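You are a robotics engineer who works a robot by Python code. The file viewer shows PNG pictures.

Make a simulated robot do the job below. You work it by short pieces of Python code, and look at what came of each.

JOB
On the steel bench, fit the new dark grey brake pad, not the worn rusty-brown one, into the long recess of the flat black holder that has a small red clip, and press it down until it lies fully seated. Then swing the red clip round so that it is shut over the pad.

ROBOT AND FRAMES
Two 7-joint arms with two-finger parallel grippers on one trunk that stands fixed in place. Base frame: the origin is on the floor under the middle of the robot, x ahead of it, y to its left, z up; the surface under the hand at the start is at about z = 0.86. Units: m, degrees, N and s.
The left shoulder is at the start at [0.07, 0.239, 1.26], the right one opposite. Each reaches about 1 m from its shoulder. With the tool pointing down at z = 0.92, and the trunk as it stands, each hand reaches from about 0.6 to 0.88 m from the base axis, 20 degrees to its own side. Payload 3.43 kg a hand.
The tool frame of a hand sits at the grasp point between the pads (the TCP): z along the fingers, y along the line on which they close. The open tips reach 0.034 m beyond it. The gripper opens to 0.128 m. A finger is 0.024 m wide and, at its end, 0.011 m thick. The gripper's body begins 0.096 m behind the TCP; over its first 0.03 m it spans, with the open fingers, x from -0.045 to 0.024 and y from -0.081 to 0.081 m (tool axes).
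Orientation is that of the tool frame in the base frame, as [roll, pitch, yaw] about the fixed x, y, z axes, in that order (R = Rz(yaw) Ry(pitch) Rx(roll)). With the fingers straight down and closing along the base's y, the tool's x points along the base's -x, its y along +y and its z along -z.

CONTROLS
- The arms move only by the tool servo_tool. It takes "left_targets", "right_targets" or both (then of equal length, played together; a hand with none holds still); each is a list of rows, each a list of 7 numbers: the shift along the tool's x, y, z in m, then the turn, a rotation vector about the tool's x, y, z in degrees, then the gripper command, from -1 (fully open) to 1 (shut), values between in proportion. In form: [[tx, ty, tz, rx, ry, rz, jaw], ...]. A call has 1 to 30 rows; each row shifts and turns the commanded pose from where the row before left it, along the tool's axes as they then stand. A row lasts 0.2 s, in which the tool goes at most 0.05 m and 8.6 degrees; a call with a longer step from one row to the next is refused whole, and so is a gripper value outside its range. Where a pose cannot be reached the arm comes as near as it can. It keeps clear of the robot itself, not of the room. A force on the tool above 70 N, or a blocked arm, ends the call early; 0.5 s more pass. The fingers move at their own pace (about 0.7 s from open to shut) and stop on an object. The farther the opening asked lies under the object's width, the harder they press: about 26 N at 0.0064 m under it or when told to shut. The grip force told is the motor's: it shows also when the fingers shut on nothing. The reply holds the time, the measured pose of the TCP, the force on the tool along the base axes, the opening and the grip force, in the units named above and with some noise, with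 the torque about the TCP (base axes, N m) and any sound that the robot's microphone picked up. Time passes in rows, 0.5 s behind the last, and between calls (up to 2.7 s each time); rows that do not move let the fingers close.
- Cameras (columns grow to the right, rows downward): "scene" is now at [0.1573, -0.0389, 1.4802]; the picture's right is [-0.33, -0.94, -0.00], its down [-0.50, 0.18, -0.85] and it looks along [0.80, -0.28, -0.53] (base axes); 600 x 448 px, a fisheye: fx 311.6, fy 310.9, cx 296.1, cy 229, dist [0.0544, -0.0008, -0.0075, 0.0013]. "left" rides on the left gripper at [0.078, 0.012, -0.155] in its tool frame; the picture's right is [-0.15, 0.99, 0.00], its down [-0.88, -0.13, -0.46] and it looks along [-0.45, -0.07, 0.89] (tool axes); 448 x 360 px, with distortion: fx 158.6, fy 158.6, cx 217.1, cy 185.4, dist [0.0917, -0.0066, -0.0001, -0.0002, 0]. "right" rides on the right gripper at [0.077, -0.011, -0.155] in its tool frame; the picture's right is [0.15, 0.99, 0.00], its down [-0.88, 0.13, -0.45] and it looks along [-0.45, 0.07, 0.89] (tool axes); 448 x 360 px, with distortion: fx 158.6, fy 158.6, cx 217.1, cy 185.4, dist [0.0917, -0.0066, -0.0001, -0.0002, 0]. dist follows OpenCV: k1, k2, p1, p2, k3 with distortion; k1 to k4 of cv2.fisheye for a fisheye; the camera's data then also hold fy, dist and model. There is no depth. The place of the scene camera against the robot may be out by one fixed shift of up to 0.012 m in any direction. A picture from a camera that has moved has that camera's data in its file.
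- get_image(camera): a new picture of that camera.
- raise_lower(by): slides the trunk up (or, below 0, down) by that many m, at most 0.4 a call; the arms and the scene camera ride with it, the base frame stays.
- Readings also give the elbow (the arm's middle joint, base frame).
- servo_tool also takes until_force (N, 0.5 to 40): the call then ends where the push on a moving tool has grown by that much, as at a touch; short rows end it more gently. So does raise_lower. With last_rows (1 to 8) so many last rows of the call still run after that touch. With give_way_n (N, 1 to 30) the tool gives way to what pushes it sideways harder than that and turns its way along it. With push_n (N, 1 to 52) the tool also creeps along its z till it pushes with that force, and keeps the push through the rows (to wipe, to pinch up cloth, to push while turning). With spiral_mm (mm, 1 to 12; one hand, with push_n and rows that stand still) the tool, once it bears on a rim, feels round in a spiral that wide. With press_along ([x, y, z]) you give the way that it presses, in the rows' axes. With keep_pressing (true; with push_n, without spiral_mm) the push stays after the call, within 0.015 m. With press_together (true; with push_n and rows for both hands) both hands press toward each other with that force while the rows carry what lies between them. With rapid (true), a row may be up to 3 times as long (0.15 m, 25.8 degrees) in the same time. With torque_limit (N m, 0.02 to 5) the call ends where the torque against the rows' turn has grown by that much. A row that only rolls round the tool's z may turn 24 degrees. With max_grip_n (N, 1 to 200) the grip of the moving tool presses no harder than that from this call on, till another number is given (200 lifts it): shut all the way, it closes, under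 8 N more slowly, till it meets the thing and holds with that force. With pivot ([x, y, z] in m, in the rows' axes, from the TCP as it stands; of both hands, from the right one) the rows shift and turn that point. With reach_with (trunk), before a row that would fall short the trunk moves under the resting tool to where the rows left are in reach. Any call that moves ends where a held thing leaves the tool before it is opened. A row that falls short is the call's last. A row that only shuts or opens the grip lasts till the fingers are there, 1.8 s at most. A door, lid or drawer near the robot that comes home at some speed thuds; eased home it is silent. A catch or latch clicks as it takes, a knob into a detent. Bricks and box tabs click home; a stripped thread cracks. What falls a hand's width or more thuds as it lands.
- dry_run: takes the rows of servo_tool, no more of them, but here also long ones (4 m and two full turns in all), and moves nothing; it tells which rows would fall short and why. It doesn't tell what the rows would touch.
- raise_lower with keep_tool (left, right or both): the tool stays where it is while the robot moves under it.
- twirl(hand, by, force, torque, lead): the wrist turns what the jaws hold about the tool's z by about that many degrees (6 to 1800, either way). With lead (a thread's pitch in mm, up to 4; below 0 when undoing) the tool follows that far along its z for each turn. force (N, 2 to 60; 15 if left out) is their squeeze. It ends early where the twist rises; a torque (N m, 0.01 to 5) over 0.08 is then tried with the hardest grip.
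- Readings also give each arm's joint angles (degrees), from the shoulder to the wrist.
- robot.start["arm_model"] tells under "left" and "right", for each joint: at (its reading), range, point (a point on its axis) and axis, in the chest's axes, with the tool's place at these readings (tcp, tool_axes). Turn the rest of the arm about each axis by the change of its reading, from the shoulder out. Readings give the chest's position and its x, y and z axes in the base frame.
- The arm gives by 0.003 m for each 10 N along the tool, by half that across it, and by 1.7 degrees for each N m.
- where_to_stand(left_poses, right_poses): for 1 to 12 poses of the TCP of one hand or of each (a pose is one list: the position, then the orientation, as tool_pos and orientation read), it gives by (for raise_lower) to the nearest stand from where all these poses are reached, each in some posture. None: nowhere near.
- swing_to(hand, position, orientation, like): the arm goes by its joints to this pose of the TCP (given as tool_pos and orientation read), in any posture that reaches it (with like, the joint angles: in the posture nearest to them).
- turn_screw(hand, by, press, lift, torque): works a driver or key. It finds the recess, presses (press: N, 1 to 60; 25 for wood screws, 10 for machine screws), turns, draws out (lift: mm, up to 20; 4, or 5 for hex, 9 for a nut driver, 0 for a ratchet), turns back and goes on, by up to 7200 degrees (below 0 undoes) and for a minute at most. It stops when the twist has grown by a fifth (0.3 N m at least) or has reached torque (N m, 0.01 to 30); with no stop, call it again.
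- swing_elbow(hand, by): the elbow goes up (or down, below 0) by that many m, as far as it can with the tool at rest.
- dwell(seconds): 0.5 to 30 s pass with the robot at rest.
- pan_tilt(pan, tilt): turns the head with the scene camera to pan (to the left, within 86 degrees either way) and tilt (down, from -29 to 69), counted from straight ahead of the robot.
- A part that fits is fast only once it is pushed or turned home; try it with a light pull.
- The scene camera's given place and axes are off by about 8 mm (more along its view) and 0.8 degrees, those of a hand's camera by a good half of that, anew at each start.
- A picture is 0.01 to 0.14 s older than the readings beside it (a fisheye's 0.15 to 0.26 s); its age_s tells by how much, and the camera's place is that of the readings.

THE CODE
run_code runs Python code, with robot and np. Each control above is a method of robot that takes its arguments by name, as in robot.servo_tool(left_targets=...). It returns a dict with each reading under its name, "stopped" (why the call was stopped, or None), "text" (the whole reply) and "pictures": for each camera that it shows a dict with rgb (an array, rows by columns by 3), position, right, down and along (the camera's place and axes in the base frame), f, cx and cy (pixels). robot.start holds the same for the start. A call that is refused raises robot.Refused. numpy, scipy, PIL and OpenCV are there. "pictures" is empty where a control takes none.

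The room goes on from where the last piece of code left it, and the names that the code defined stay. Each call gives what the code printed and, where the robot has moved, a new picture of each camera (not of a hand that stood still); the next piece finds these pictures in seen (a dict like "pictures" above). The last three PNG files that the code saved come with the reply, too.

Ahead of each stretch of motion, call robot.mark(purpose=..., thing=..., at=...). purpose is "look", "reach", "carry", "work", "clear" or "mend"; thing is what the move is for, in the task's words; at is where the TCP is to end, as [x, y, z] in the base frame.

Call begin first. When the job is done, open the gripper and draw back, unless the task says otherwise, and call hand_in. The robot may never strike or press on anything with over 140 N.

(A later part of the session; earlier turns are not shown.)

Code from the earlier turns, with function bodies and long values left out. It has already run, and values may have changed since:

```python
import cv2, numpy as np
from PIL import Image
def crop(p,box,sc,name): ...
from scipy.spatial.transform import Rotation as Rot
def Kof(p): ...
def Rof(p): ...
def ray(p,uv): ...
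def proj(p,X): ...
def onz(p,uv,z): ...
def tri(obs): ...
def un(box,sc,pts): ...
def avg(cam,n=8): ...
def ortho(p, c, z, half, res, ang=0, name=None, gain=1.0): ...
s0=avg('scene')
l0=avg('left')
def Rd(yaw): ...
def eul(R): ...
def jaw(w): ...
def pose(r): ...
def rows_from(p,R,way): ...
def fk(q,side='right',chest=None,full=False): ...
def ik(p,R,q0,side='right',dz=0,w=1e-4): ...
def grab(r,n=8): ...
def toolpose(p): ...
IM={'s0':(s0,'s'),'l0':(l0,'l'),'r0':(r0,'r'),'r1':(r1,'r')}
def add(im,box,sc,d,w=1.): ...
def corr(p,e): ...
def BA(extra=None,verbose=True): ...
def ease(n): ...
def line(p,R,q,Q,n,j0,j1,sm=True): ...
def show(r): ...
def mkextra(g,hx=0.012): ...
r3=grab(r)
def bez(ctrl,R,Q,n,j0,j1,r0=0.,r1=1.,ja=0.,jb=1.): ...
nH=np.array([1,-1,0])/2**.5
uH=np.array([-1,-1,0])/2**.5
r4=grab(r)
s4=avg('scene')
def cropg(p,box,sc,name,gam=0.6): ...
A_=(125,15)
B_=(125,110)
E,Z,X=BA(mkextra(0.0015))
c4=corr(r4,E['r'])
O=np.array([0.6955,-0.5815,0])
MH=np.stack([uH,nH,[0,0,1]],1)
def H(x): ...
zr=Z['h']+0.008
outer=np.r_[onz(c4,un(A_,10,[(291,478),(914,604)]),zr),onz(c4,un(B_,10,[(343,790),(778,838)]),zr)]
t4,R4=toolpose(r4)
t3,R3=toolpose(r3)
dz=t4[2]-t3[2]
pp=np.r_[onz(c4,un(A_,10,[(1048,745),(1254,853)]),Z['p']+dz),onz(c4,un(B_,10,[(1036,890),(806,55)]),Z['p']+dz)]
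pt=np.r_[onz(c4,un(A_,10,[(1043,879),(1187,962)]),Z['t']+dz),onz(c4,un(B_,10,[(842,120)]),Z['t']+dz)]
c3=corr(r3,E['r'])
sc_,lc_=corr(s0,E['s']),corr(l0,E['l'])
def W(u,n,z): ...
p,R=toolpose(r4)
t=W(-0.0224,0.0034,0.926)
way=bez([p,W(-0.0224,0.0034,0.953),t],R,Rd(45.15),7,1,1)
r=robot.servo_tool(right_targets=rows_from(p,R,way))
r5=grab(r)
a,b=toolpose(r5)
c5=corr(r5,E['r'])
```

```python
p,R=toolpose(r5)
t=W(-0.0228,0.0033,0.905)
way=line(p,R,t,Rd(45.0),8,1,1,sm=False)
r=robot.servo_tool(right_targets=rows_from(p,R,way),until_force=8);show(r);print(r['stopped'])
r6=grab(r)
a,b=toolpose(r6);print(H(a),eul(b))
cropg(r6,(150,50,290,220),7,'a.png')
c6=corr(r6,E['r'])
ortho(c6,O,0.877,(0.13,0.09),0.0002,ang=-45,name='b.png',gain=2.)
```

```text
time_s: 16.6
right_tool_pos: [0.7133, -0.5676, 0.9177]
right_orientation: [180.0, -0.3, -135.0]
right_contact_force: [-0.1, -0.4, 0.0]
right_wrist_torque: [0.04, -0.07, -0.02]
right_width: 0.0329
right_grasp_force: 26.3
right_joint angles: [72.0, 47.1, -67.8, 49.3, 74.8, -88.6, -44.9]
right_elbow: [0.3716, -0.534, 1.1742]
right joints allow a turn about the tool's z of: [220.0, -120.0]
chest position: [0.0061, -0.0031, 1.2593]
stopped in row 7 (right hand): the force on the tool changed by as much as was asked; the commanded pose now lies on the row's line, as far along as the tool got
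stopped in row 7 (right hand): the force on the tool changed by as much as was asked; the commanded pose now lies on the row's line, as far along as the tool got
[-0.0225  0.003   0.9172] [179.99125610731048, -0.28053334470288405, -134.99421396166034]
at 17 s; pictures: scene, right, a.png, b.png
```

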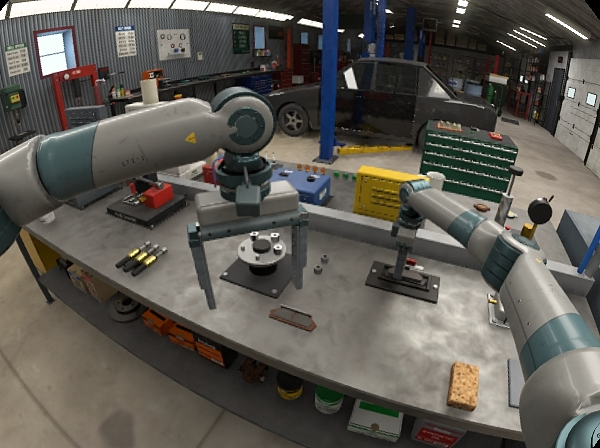

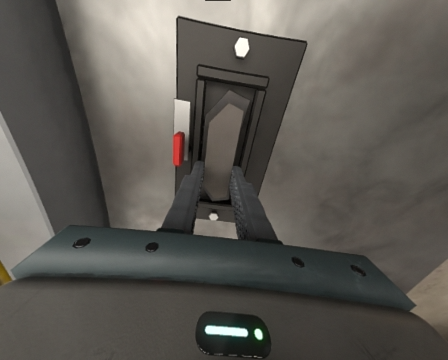

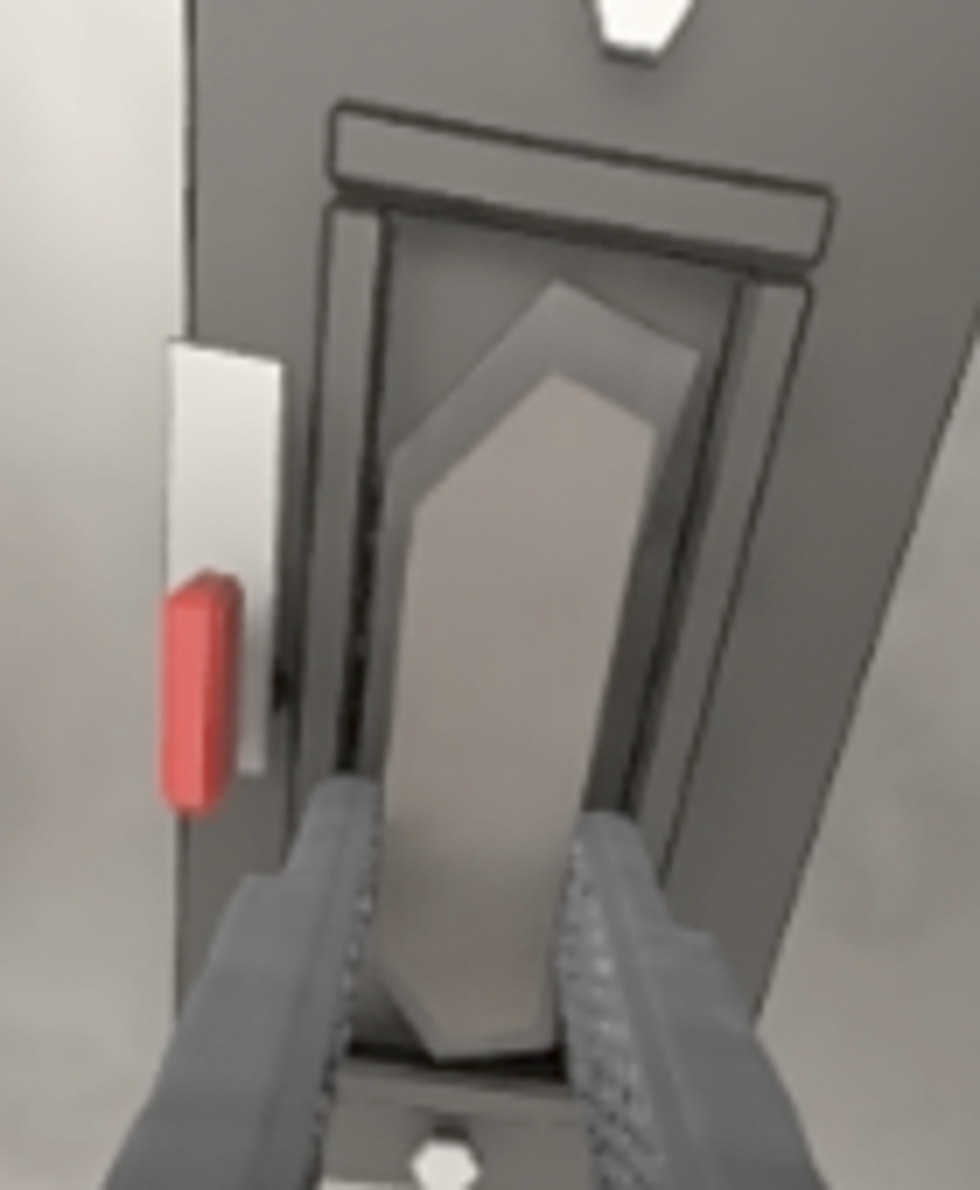

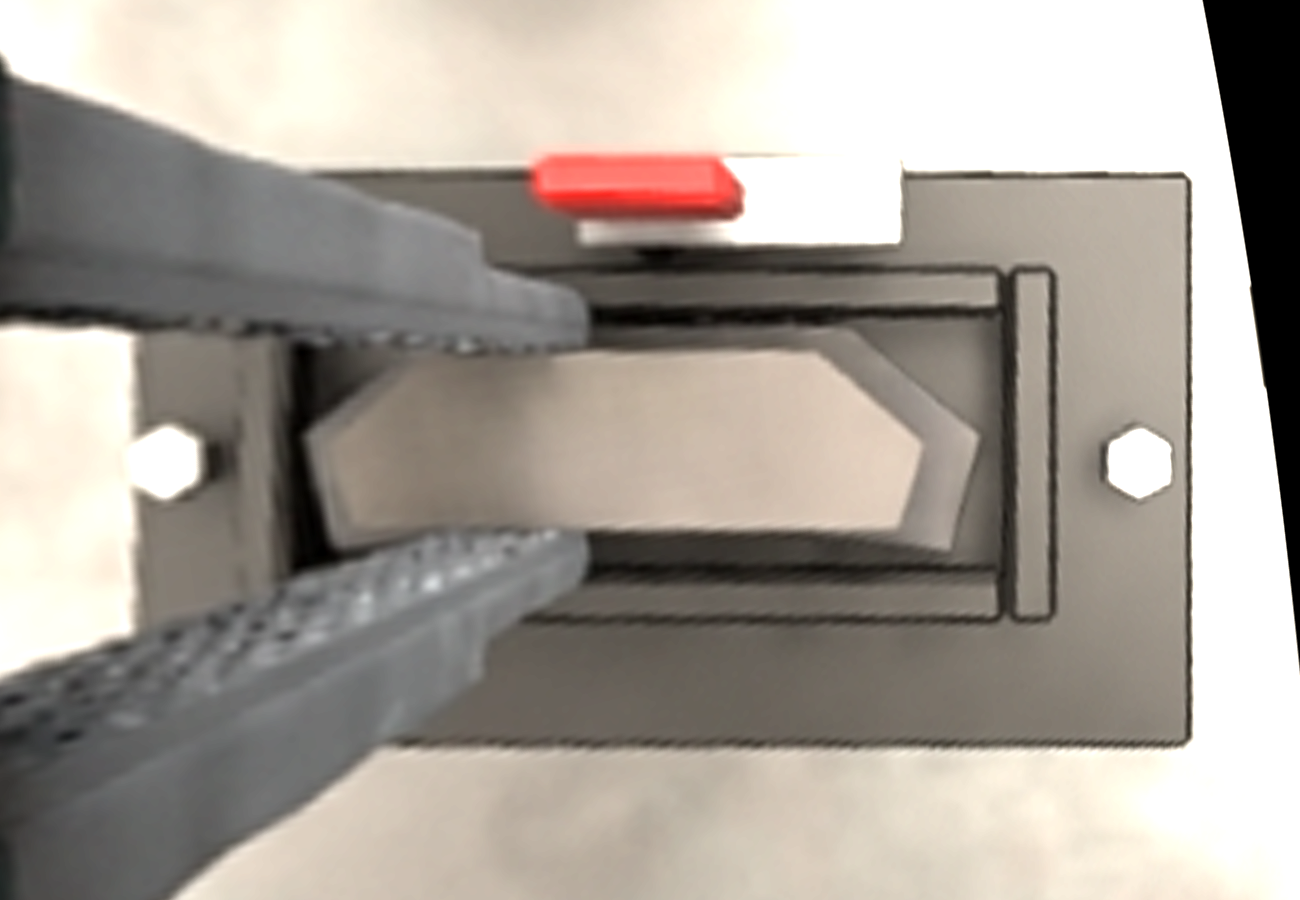

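```python
def orthopt(px,z): # from ortho picture to world
    return W(-0.13+px[0]*0.0002,0.09-px[1]*0.0002,z)
def gray(i): return cv2.cvtColor(i,cv2.COLOR_RGB2GRAY).astype(np.float32)
def sweep(ca,cb,u,n,hu,hn,zs=np.arange(0.86,0.925,0.0005)):
    sc=[]
    for z in zs:
        a=gray(ortho(ca,W(u,n,z),z,(hu,hn),0.0003,ang=-45));b=gray(ortho(cb,W(u,n,z),z,(hu,hn),0.0003,ang=-45))
        sc.append(np.corrcoef(a.ravel(),b.ravel())[0,1])
    i=np.argmax(sc);return round(zs[i],4),round(sc[i],3)
for nm,a in {'plate far edge':(0.085,0.058,0.015,0.006),'plate near edge':(0.095,-0.061,0.01,0.006),'end rim far corner':(0.076,0.036,0.006,0.004),'end rim near corner':(0.076,-0.033,0.006,0.004),'near rim outer':(0.062,-0.033,0.005,0.003),'near rim inner':(0.062,-0.024,0.005,0.003),'far rim outer':(0.06,0.036,0.006,0.003),'bar tip':(0.048,0.047,0.005,0.011),'tab':(0.005,0.047,0.015,0.005)}.items():
    print(nm,sweep(c4,c5,*a),sweep(c4,c6,*a))
ims=[ortho(c,W(0.045,0.005,0),0.883,(0.05,0.055),0.00016,ang=-45,gain=2.2) for c in (c4,c6)]
Image.fromarray(np.hstack(ims)).save('a.png')
ims=[ortho(c,W(-0.045,0.005,0),0.883,(0.05,0.055),0.00016,ang=-45,gain=2.2) for c in (c4,c6)]
Image.fromarray(np.hstack(ims)).save('b.png')
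print(H(c4['position']),H(c6['position']))
```

```text
plate far edge (np.float64(0.874), np.float64(0.992)) (np.float64(0.8725), np.float64(0.989))
plate near edge (np.float64(0.872), np.float64(0.98)) (np.float64(0.8715), np.float64(0.976))
end rim far corner (np.float64(0.8865), np.float64(0.962)) (np.float64(0.886), np.float64(0.912))
end rim near corner (np.float64(0.885), np.float64(0.92)) (np.float64(0.8845), np.float64(0.903))
near rim outer (np.float64(0.885), np.float64(0.957)) (np.float64(0.8845), np.float64(0.962))
near rim inner (np.float64(0.8795), np.float64(0.814)) (np.float64(0.878), np.float64(0.895))
far rim outer (np.float64(0.8865), np.float64(0.941)) (np.float64(0.885), np.float64(0.948))
bar tip (np.float64(0.899), np.float64(0.914)) (np.float64(0.8975), np.float64(0.918))
tab (np.float64(0.9085), np.float64(0.787)) (np.float64(0.9085), np.float64(0.829))
[ 0.0555 -0.0364  1.1064] [0.0533 0.0135 1.0688]
at 17 s; pictures: a.png, b.png
```

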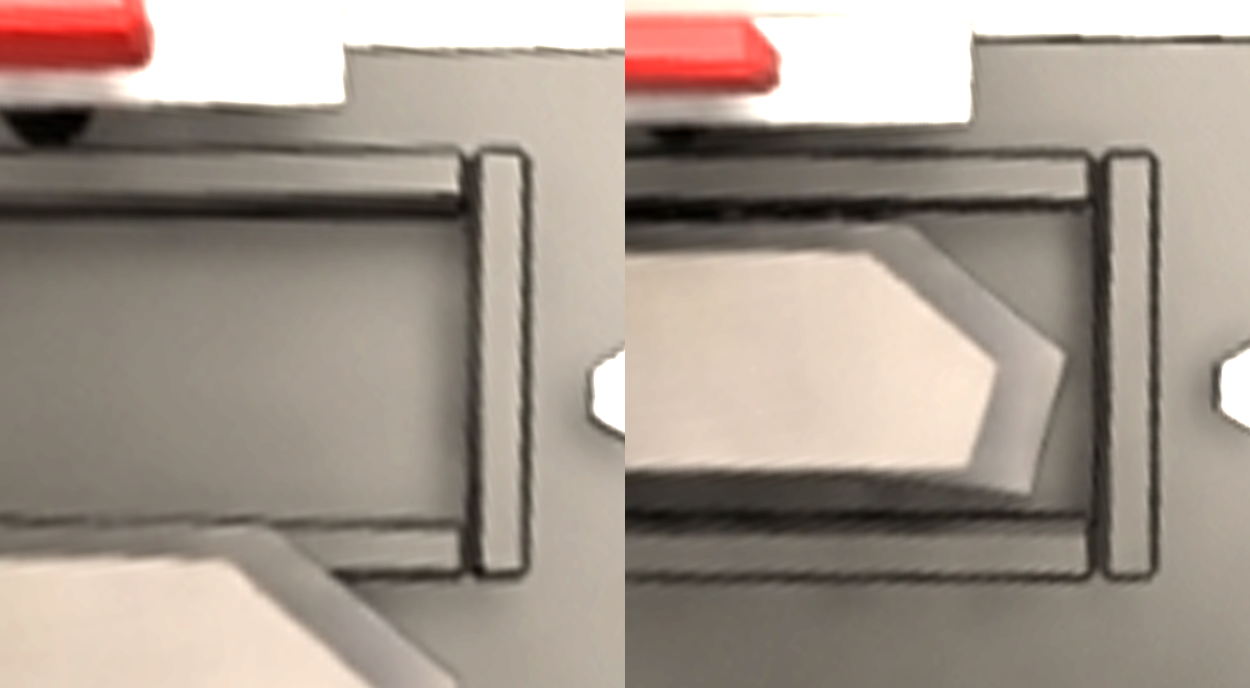

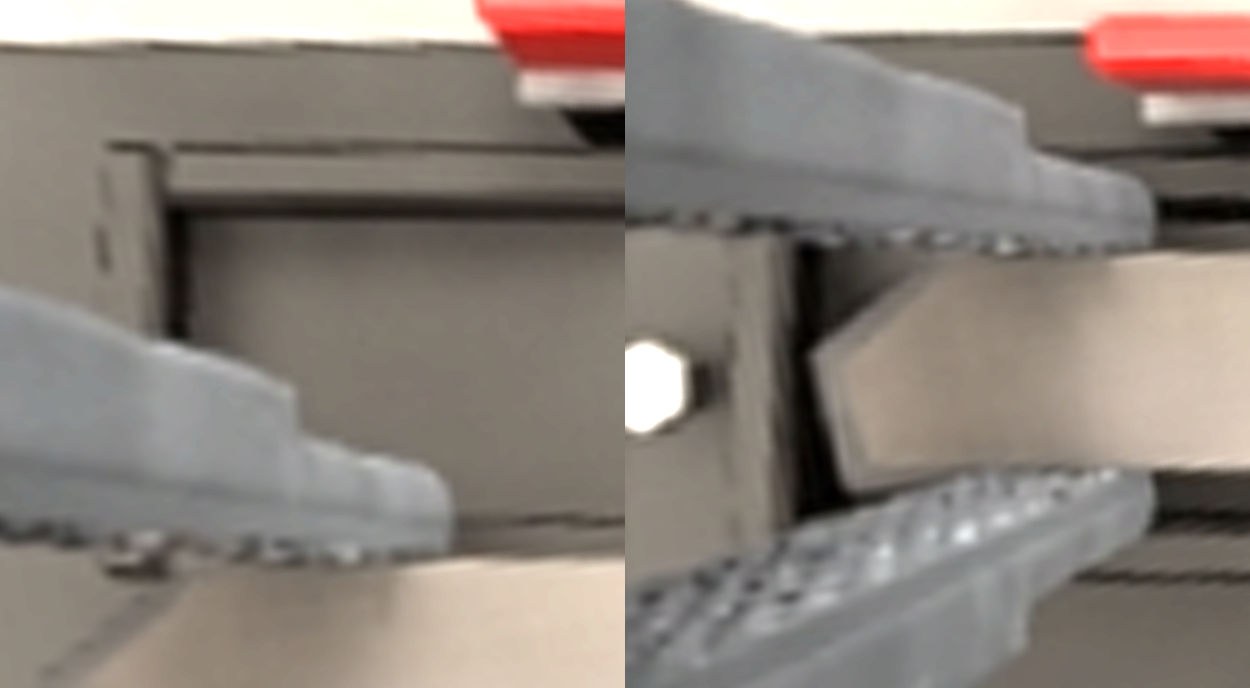

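```python
p,R=toolpose(r6)
robot.mark(purpose='reach',thing='new dark grey brake pad (its top, to press it)',at=W(-0.0005,0.003,0.932).tolist())
Q=Rd(45);jo=jaw(0.042)
way=[(p,R,jo),(p+[0,0,0.005],Q,jo),(p+[0,0,0.013],Q,jo),(W(-0.019,0.003,0.935),Q,jo),(W(-0.013,0.003,0.936),Q,jaw(0.02)),(W(-0.005,0.003,0.935),Q,1),(W(-0.0005,0.003,0.932),Q,1)]
r=robot.servo_tool(right_targets=rows_from(p,R,way));show(r);print(r['stopped'])
r7=grab(r)
a,b=toolpose(r7);print(H(a),eul(b))
cropg(r7,(150,60,290,230),7,'a.png')
c7=corr(r7,E['r'])
ortho(c7,O,0.877,(0.13,0.09),0.0002,ang=-45,name='b.png',gain=2.)
```

```text
time_s: 18.7
right_tool_pos: [0.6977, -0.5846, 0.9328]
right_orientation: [-179.8, 0.4, -135.0]
right_contact_force: [0.2, -0.1, 0.5]
right_wrist_torque: [0.02, 0.0, 0.01]
right_width: 0.0
right_grasp_force: 20.3
right_joint angles: [71.7, 50.7, -66.6, 53.4, 75.5, -89.7, -44.7]
right_elbow: [0.3519, -0.5531, 1.1781]
right joints allow a turn about the tool's z of: [220.0, -120.0]
chest position: [0.006, -0.003, 1.2595]
None
[0.0004 0.0034 0.9314] [-179.86016872766652, 0.30079191018484663, -134.93956704400003]
at 19 s; pictures: scene, right, a.png, b.png
```

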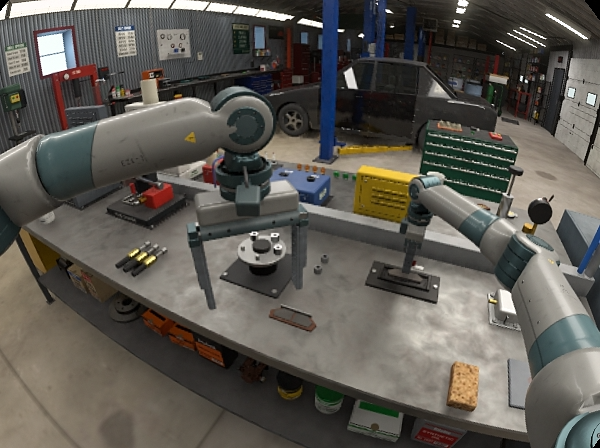

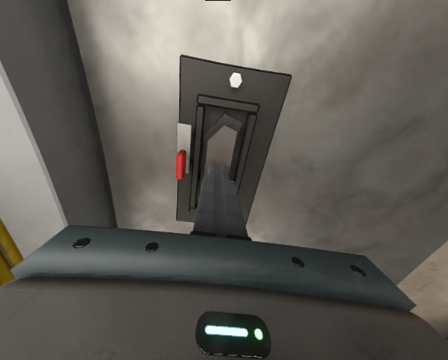

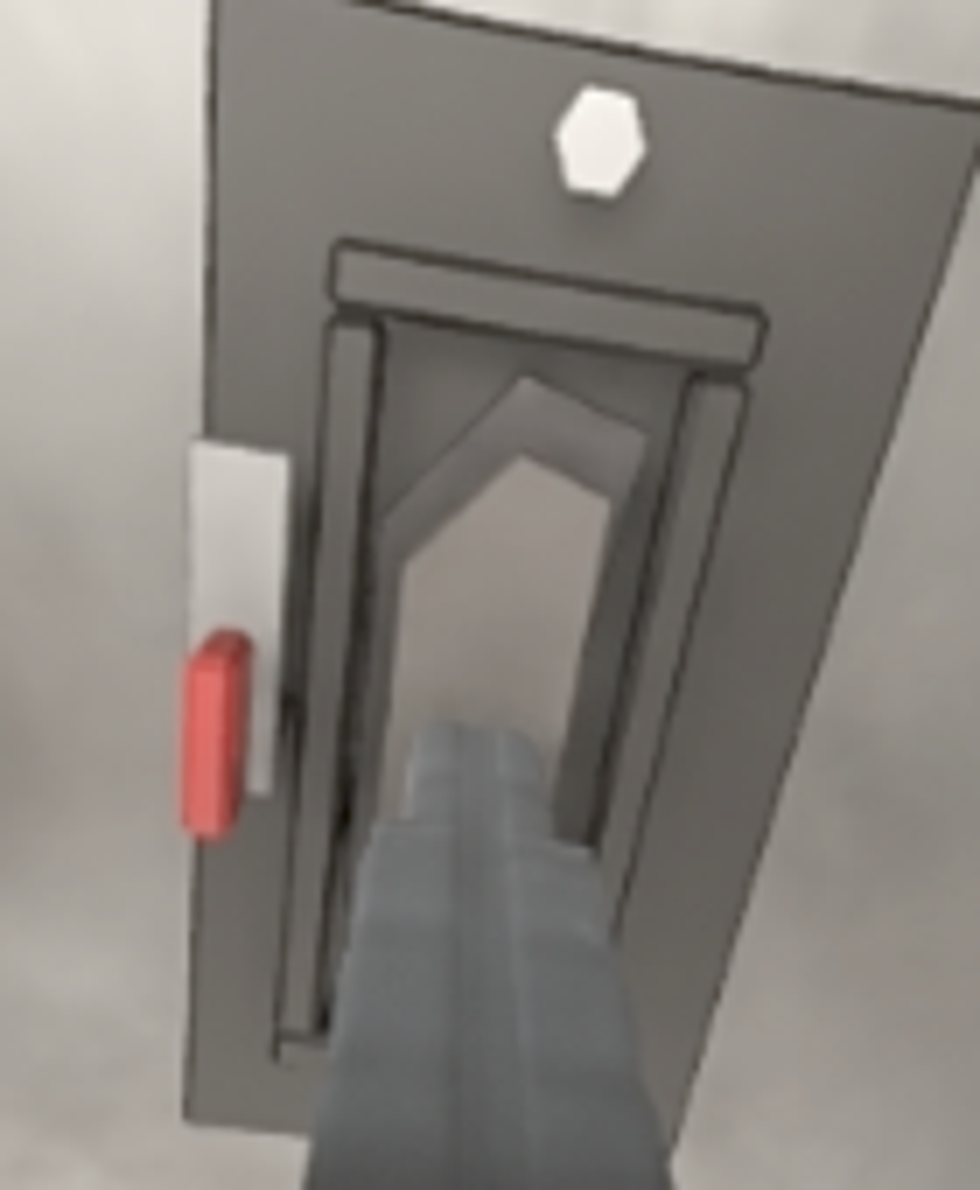

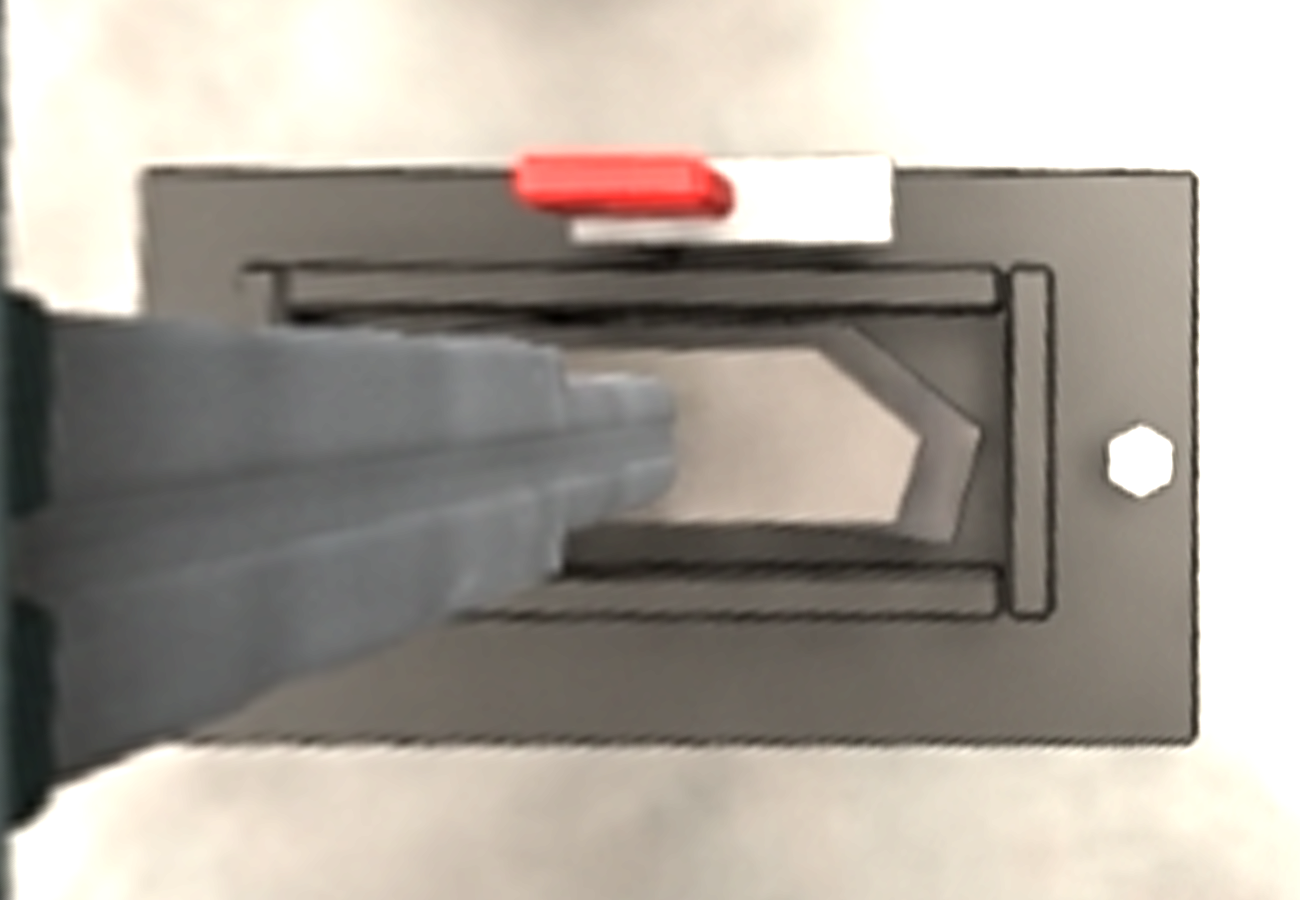

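```python
robot.mark(purpose='work',thing='new dark grey brake pad',at=W(0,0.003,0.921).tolist())
r=robot.servo_tool(right_targets=[[0,0,0,0,0,0,1]]*8,push_n=28);show(r);print(r['stopped'])
r8=grab(r)
a,b=toolpose(r8);print(H(a),eul(b))
c8=corr(r8,E['r'])
cropg(r8,(150,60,290,230),7,'a.png')
ortho(c8,O,0.877,(0.13,0.09),0.0002,ang=-45,name='b.png',gain=2.)
```

```text
time_s: 20.5
right_tool_pos: [0.6965, -0.5822, 0.9228]
right_orientation: [-179.7, 0.2, -135.1]
right_contact_force: [-1.8, -1.9, 27.9]
right_mean force: [-0.3, -2.02, 15.72]
right_wrist_torque: [-0.19, 0.3, -0.01]
right_width: 0.0
right_grasp_force: 20.4
right_joint angles: [70.9, 49.6, -66.4, 51.1, 74.9, -88.6, -45.8]
right_elbow: [0.3564, -0.5441, 1.1729]
right joints allow a turn about the tool's z of: [220.0, -120.0]
chest position: [0.0016, 0.0017, 1.2599]
None
[0.0006 0.0014 0.9213] [-179.63831657688087, 0.11382738876253035, -134.93026337669977]
at 21 s; pictures: scene, right, a.png, b.png
```

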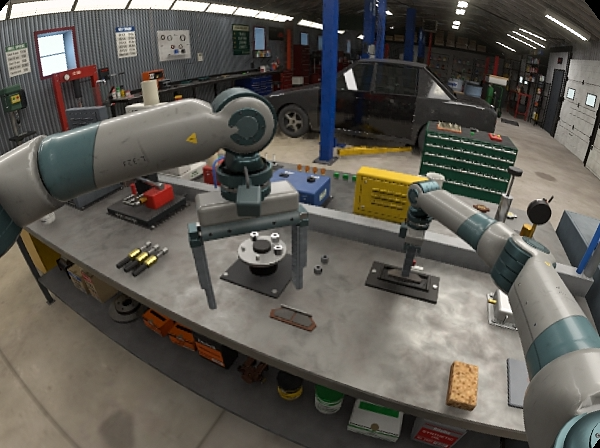

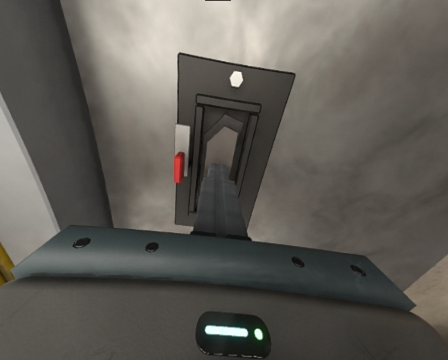

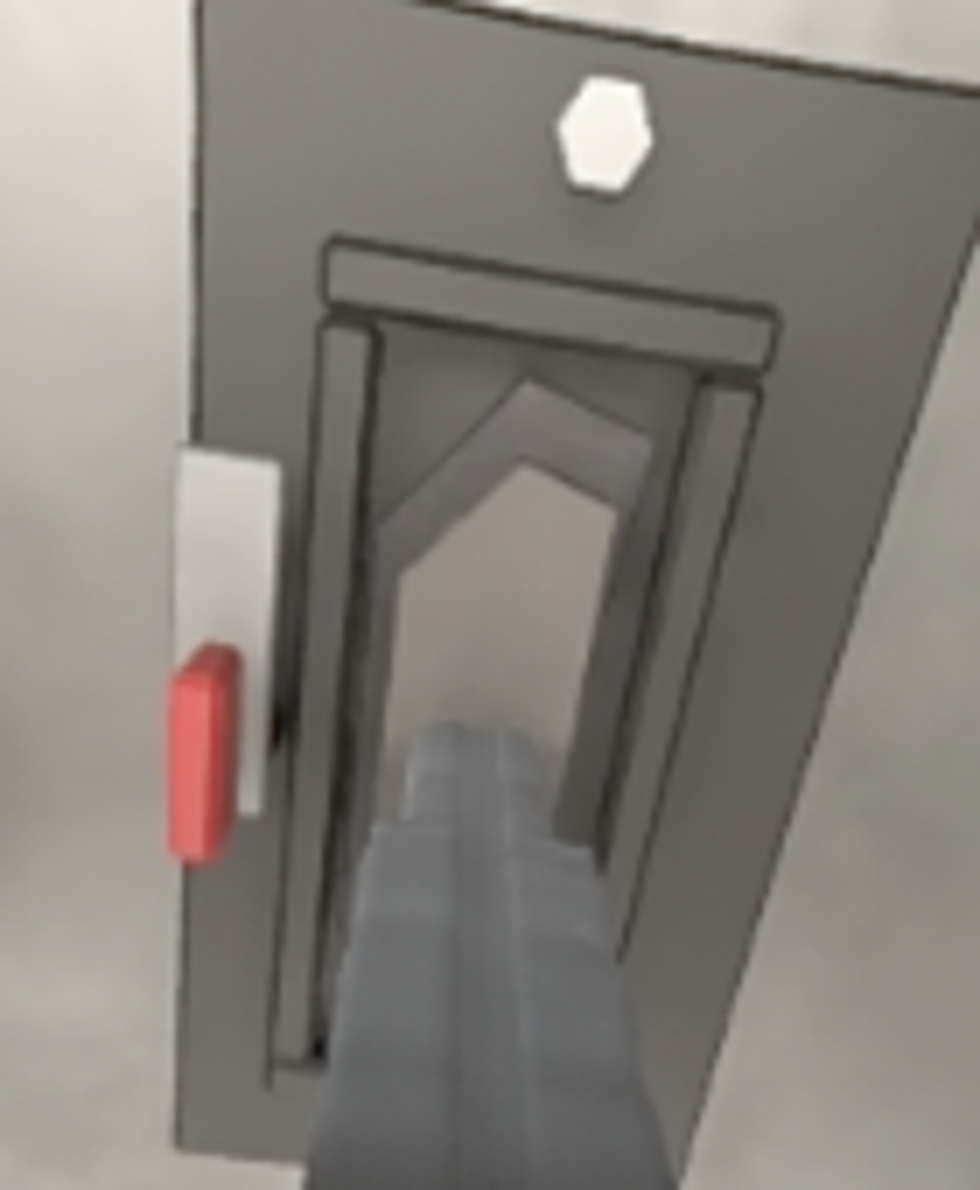

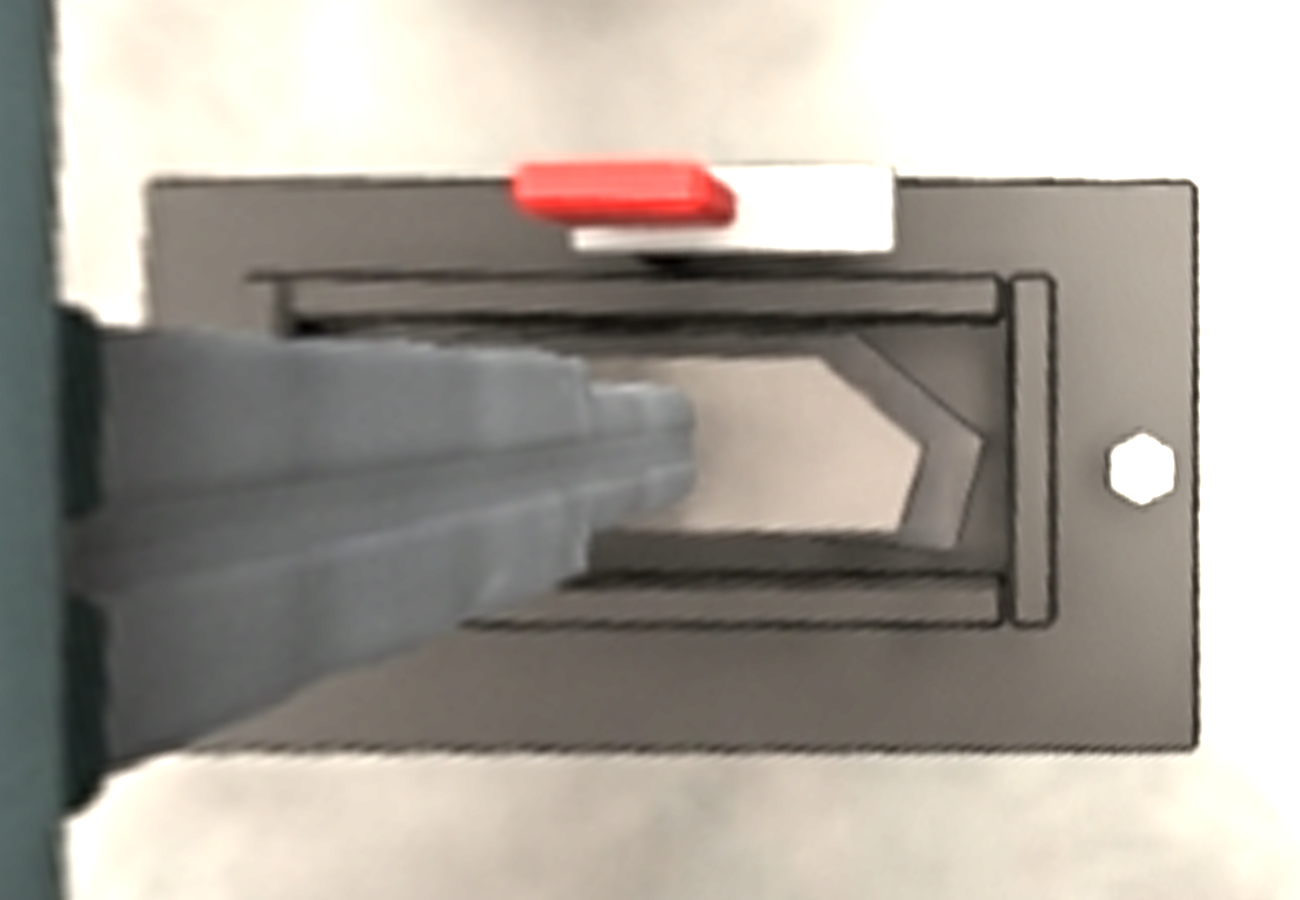

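```python
ims=[]
for z in (0.897,0.918):
    row=[]
    for c in (c4,c5,c7):
        im=ortho(c,W(0.02,0.046,0),z,(0.04,0.025),0.00018,ang=-45,gain=1.3).copy()
        h,w,_=im.shape;x0=int(round(0.02/0.00018));cv2.line(im,(0,h//2),(w,h//2),(0,255,0),1);cv2.line(im,(x0,0),(x0,h),(0,255,0),1);row.append(im)
    ims.append(np.hstack(row))
Image.fromarray(np.vstack(ims)).save('a.png')
p,R=toolpose(r8)
piv=W(0,0.0458,0.936);gp=W(0.005,0.0458,0.936)
way=[(W(0,0.003,0.96),Rd(45),1),(gp+[0,0,0.027],Rd(45),1),(gp,Rd(45),1)]+[(piv+Rot.from_euler('z',-a,degrees=True).apply(gp-piv),Rd(45-a),1) for a in (30,60,90,95)]
way+=[(way[-1][0]+[0,0,0.03],way[-1][1],1)]
print(robot.dry_run(right_targets=rows_from(p,R,way))['text'])
```

```text
every row is in reach
at 21 s; pictures: scene, a.png
```

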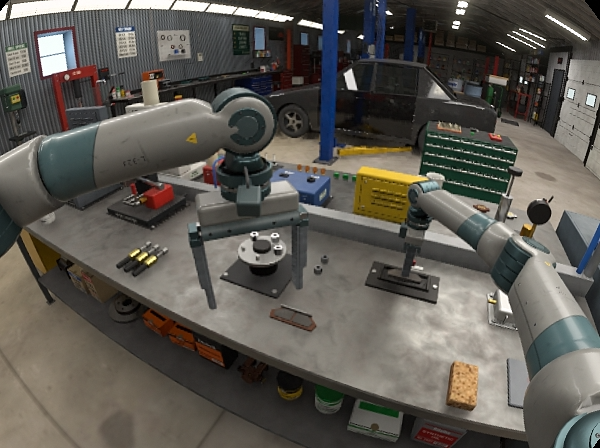

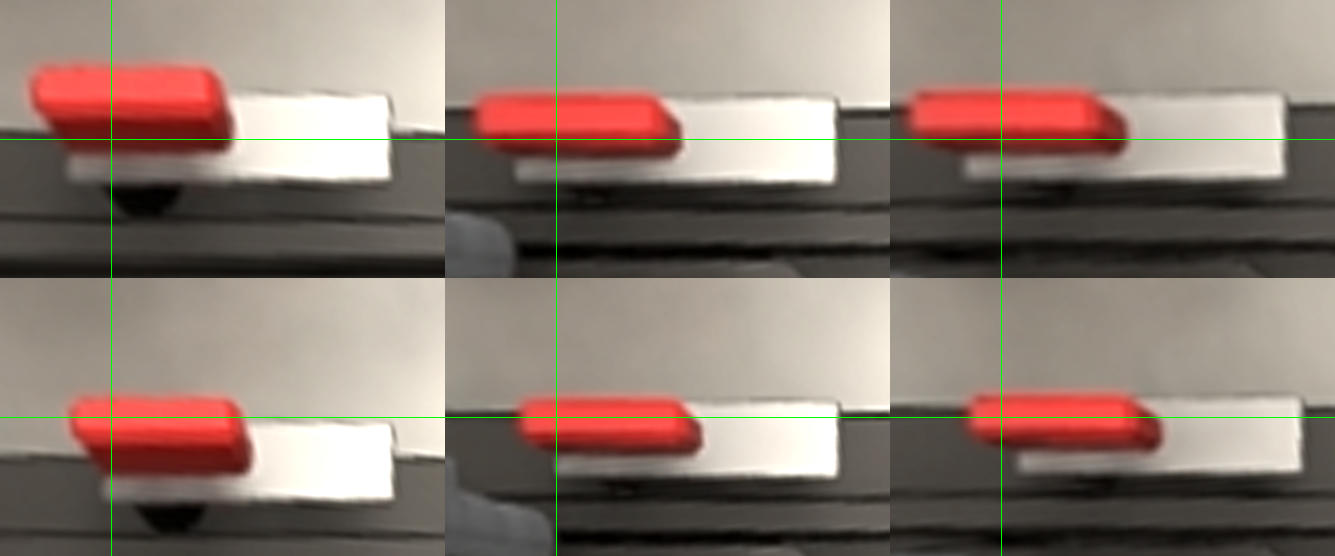

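```python
p,R=toolpose(r8)
gp=W(0.005,0.046,0.937)
robot.mark(purpose='reach',thing='red clip',at=gp.tolist())
way=bez([p,p+[0,0,0.05],W(0.003,0.02,0.978),W(0.005,0.046,0.963)],R,Rd(45),9,1,jaw(0.028),ja=0.3,jb=0.9)
print(np.array([H(w[0]) for w in way]))
r=robot.servo_tool(right_targets=rows_from(p,R,way));show(r);print(r['stopped'])
r9=grab(r)
a,b=toolpose(r9);print(H(a),eul(b))
c9=corr(r9,E['r'])
cropg(r9,(170,70,310,230),7,'a.png')
im=ortho(c9,W(0.0,0.046,0),0.918,(0.06,0.04),0.0001,ang=-45,gain=1.3).copy();h,w,_=im.shape
cv2.line(im,(0,h//2),(w,h//2),(0,255,0),1);cv2.line(im,(w//2,0),(w//2,h),(0,255,0),1);Image.fromarray(im).save('b.png')
```

```text
[[0.0006 0.0014 0.9241]
 [0.0006 0.0017 0.9317]
 [0.0007 0.0029 0.9427]
 [0.0011 0.0062 0.9553]
 [0.002  0.0138 0.9664]
 [0.0033 0.026  0.97  ]
 [0.0042 0.0366 0.9676]
 [0.0048 0.0435 0.9644]
 [0.005  0.046  0.963 ]]
time_s: 23.4
right_tool_pos: [0.7261, -0.6183, 0.9487]
right_orientation: [179.9, 0.1, -135.1]
right_contact_force: [0.0, -0.1, -0.1]
right_wrist_torque: [0.0, 0.01, 0.03]
right_width: 0.0268
right_grasp_force: 0.1
right_joint angles: [77.7, 42.4, -66.3, 30.4, 72.4, -89.7, -58.8]
right_elbow: [0.4025, -0.5068, 1.2012]
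right joints allow a turn about the tool's z of: [230.0, -110.0]
chest position: [0.0055, -0.0024, 1.2593]
None
[0.0046 0.0476 0.947 ] [179.68492891134414, -0.003933770256419581, -135.0757568103461]
at 23 s; pictures: scene, right, a.png, b.png
```

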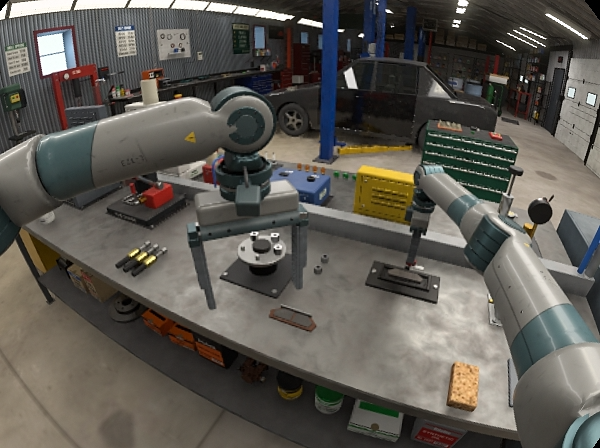

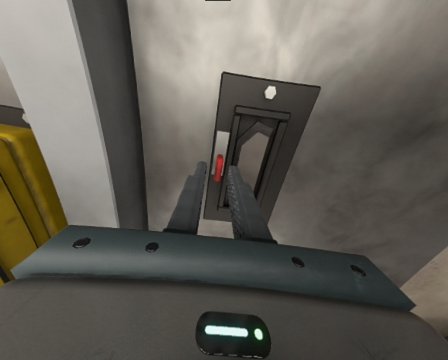

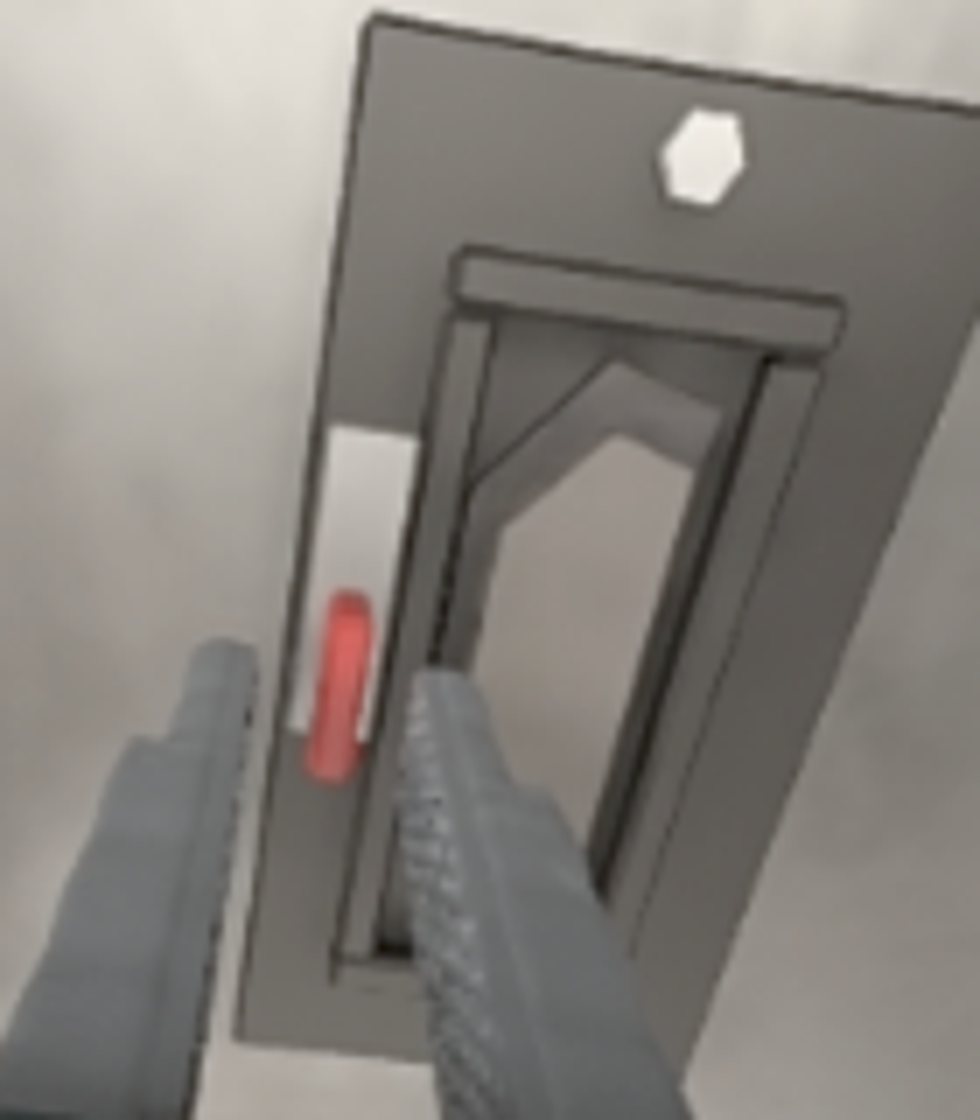

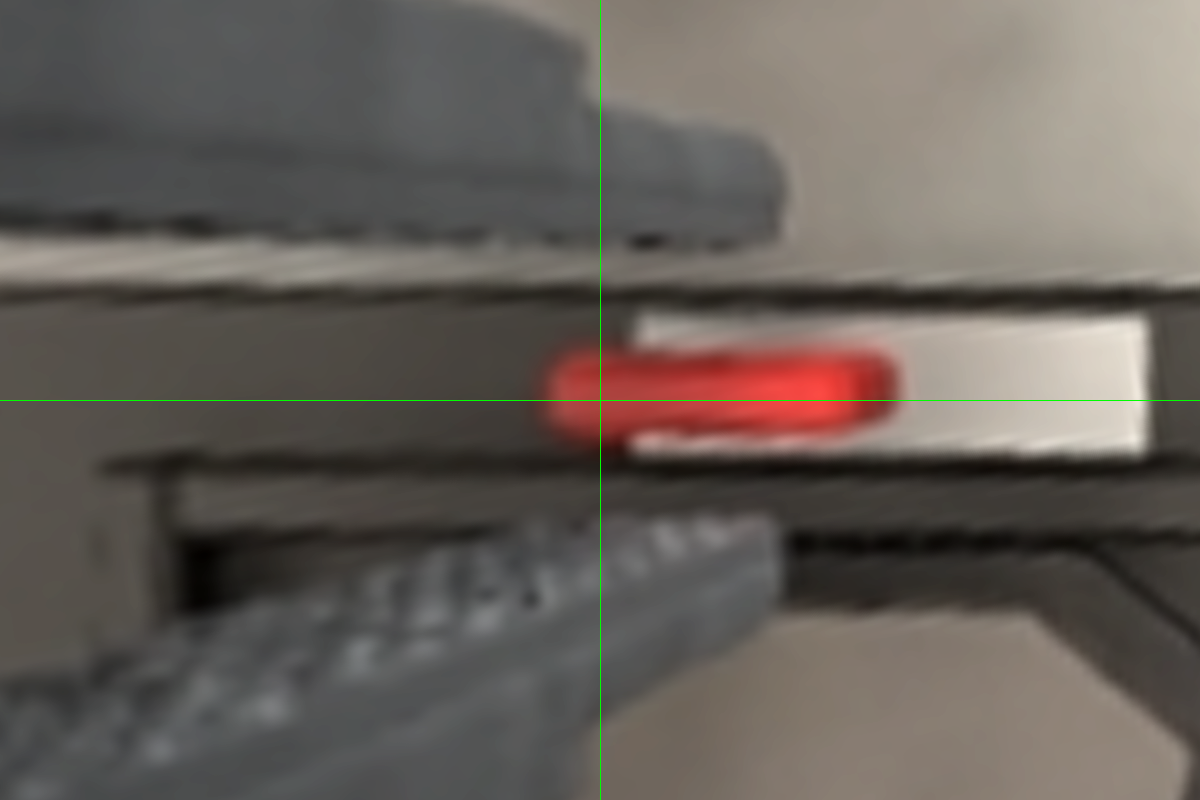

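```python
p,R=toolpose(r9)
gp=W(0.0055,0.0463,0.937)
way=line(p,R,gp,Rd(45),3,jaw(0.027),jaw(0.02))+[(gp,Rd(45),1)]
r=robot.servo_tool(right_targets=rows_from(p,R,way));show(r);print(r['stopped'])
r10=grab(r)
a,b=toolpose(r10);print(H(a),eul(b))
cropg(r10,(170,70,310,230),7,'a.png')
```

```text
time_s: 24.8
right_tool_pos: [0.7247, -0.617, 0.9391]
right_orientation: [179.9, 0.2, -134.8]
right_contact_force: [-1.0, 0.7, 0.5]
right_wrist_torque: [-0.02, 0.02, -0.17]
right_width: 0.0079
right_grasp_force: 26.2
right_joint angles: [76.4, 42.9, -65.9, 31.7, 72.4, -88.8, -58.3]
right_elbow: [0.3954, -0.5095, 1.1966]
right joints allow a turn about the tool's z of: [230.0, -110.0]
chest position: [0.0053, -0.0025, 1.2593]
None
[0.0058 0.0472 0.9384] [179.958925417193, 0.15573092523746734, -134.9981247906106]
at 25 s; pictures: scene, right, a.png
```

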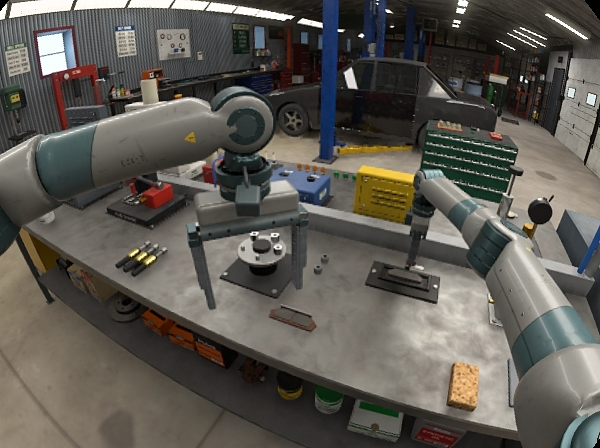

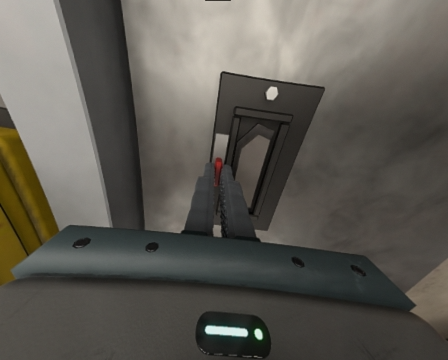

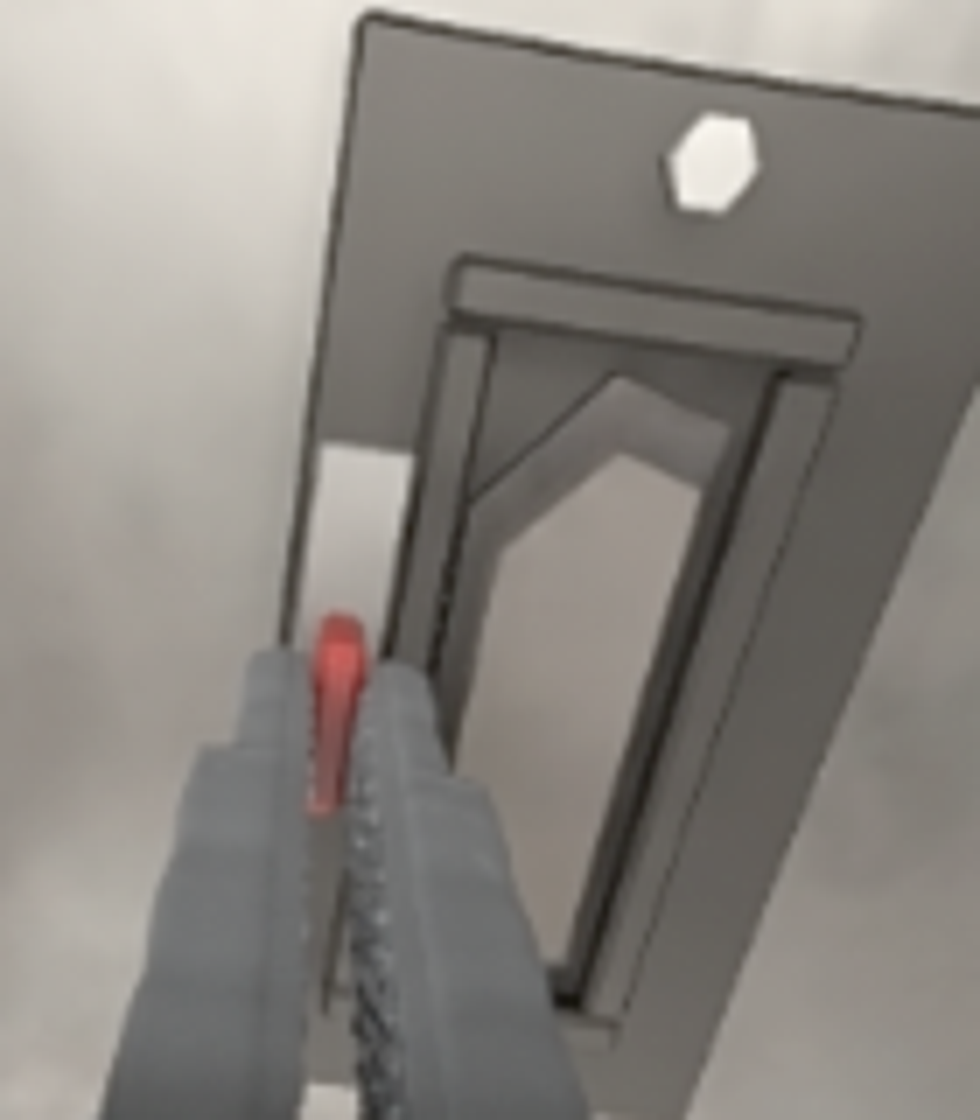

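```python
robot.mark(purpose='work',thing='red clip',at=W(0.0003,0.0412,0.938).tolist())
st=[2,5,7,8,8,8,8,8,8,8,7,6,4,2,1];print(sum(st))
r=robot.servo_tool(right_targets=[[0,0,0,0,0,a,1] for a in st],pivot=[-0.0055,0.0003,0],torque_limit=0.8);show(r);print(r['stopped'])
r11=grab(r)
a,b=toolpose(r11);print(H(a),eul(b))
c11=corr(r11,E['r'])
cropg(r11,(125,70,315,210),7,'a.png')
ortho(c11,O,0.89,(0.13,0.09),0.0002,ang=-45,name='b.png',gain=1.8)
```

```text
90
time_s: 28.2
right_tool_pos: [0.7238, -0.6114, 0.9392]
right_orientation: [-180.0, 0.2, 135.4]
right_contact_force: [2.1, -2.8, 0.4]
right_wrist_torque: [0.0, -0.06, 0.05]
right_width: 0.0079
right_grasp_force: 26.4
right_joint angles: [74.4, 43.3, -61.1, 35.1, 68.6, -90.4, 33.5]
right_elbow: [0.3936, -0.5133, 1.1882]
right joints allow a turn about the tool's z of: [140.0, -200.0]
chest position: [0.0063, -0.0029, 1.2618]
None
[0.0007 0.0393 0.9378] [-179.9068874178715, 0.20682775752887614, 135.3260601691727]
at 28 s; pictures: scene, right, a.png, b.png
```

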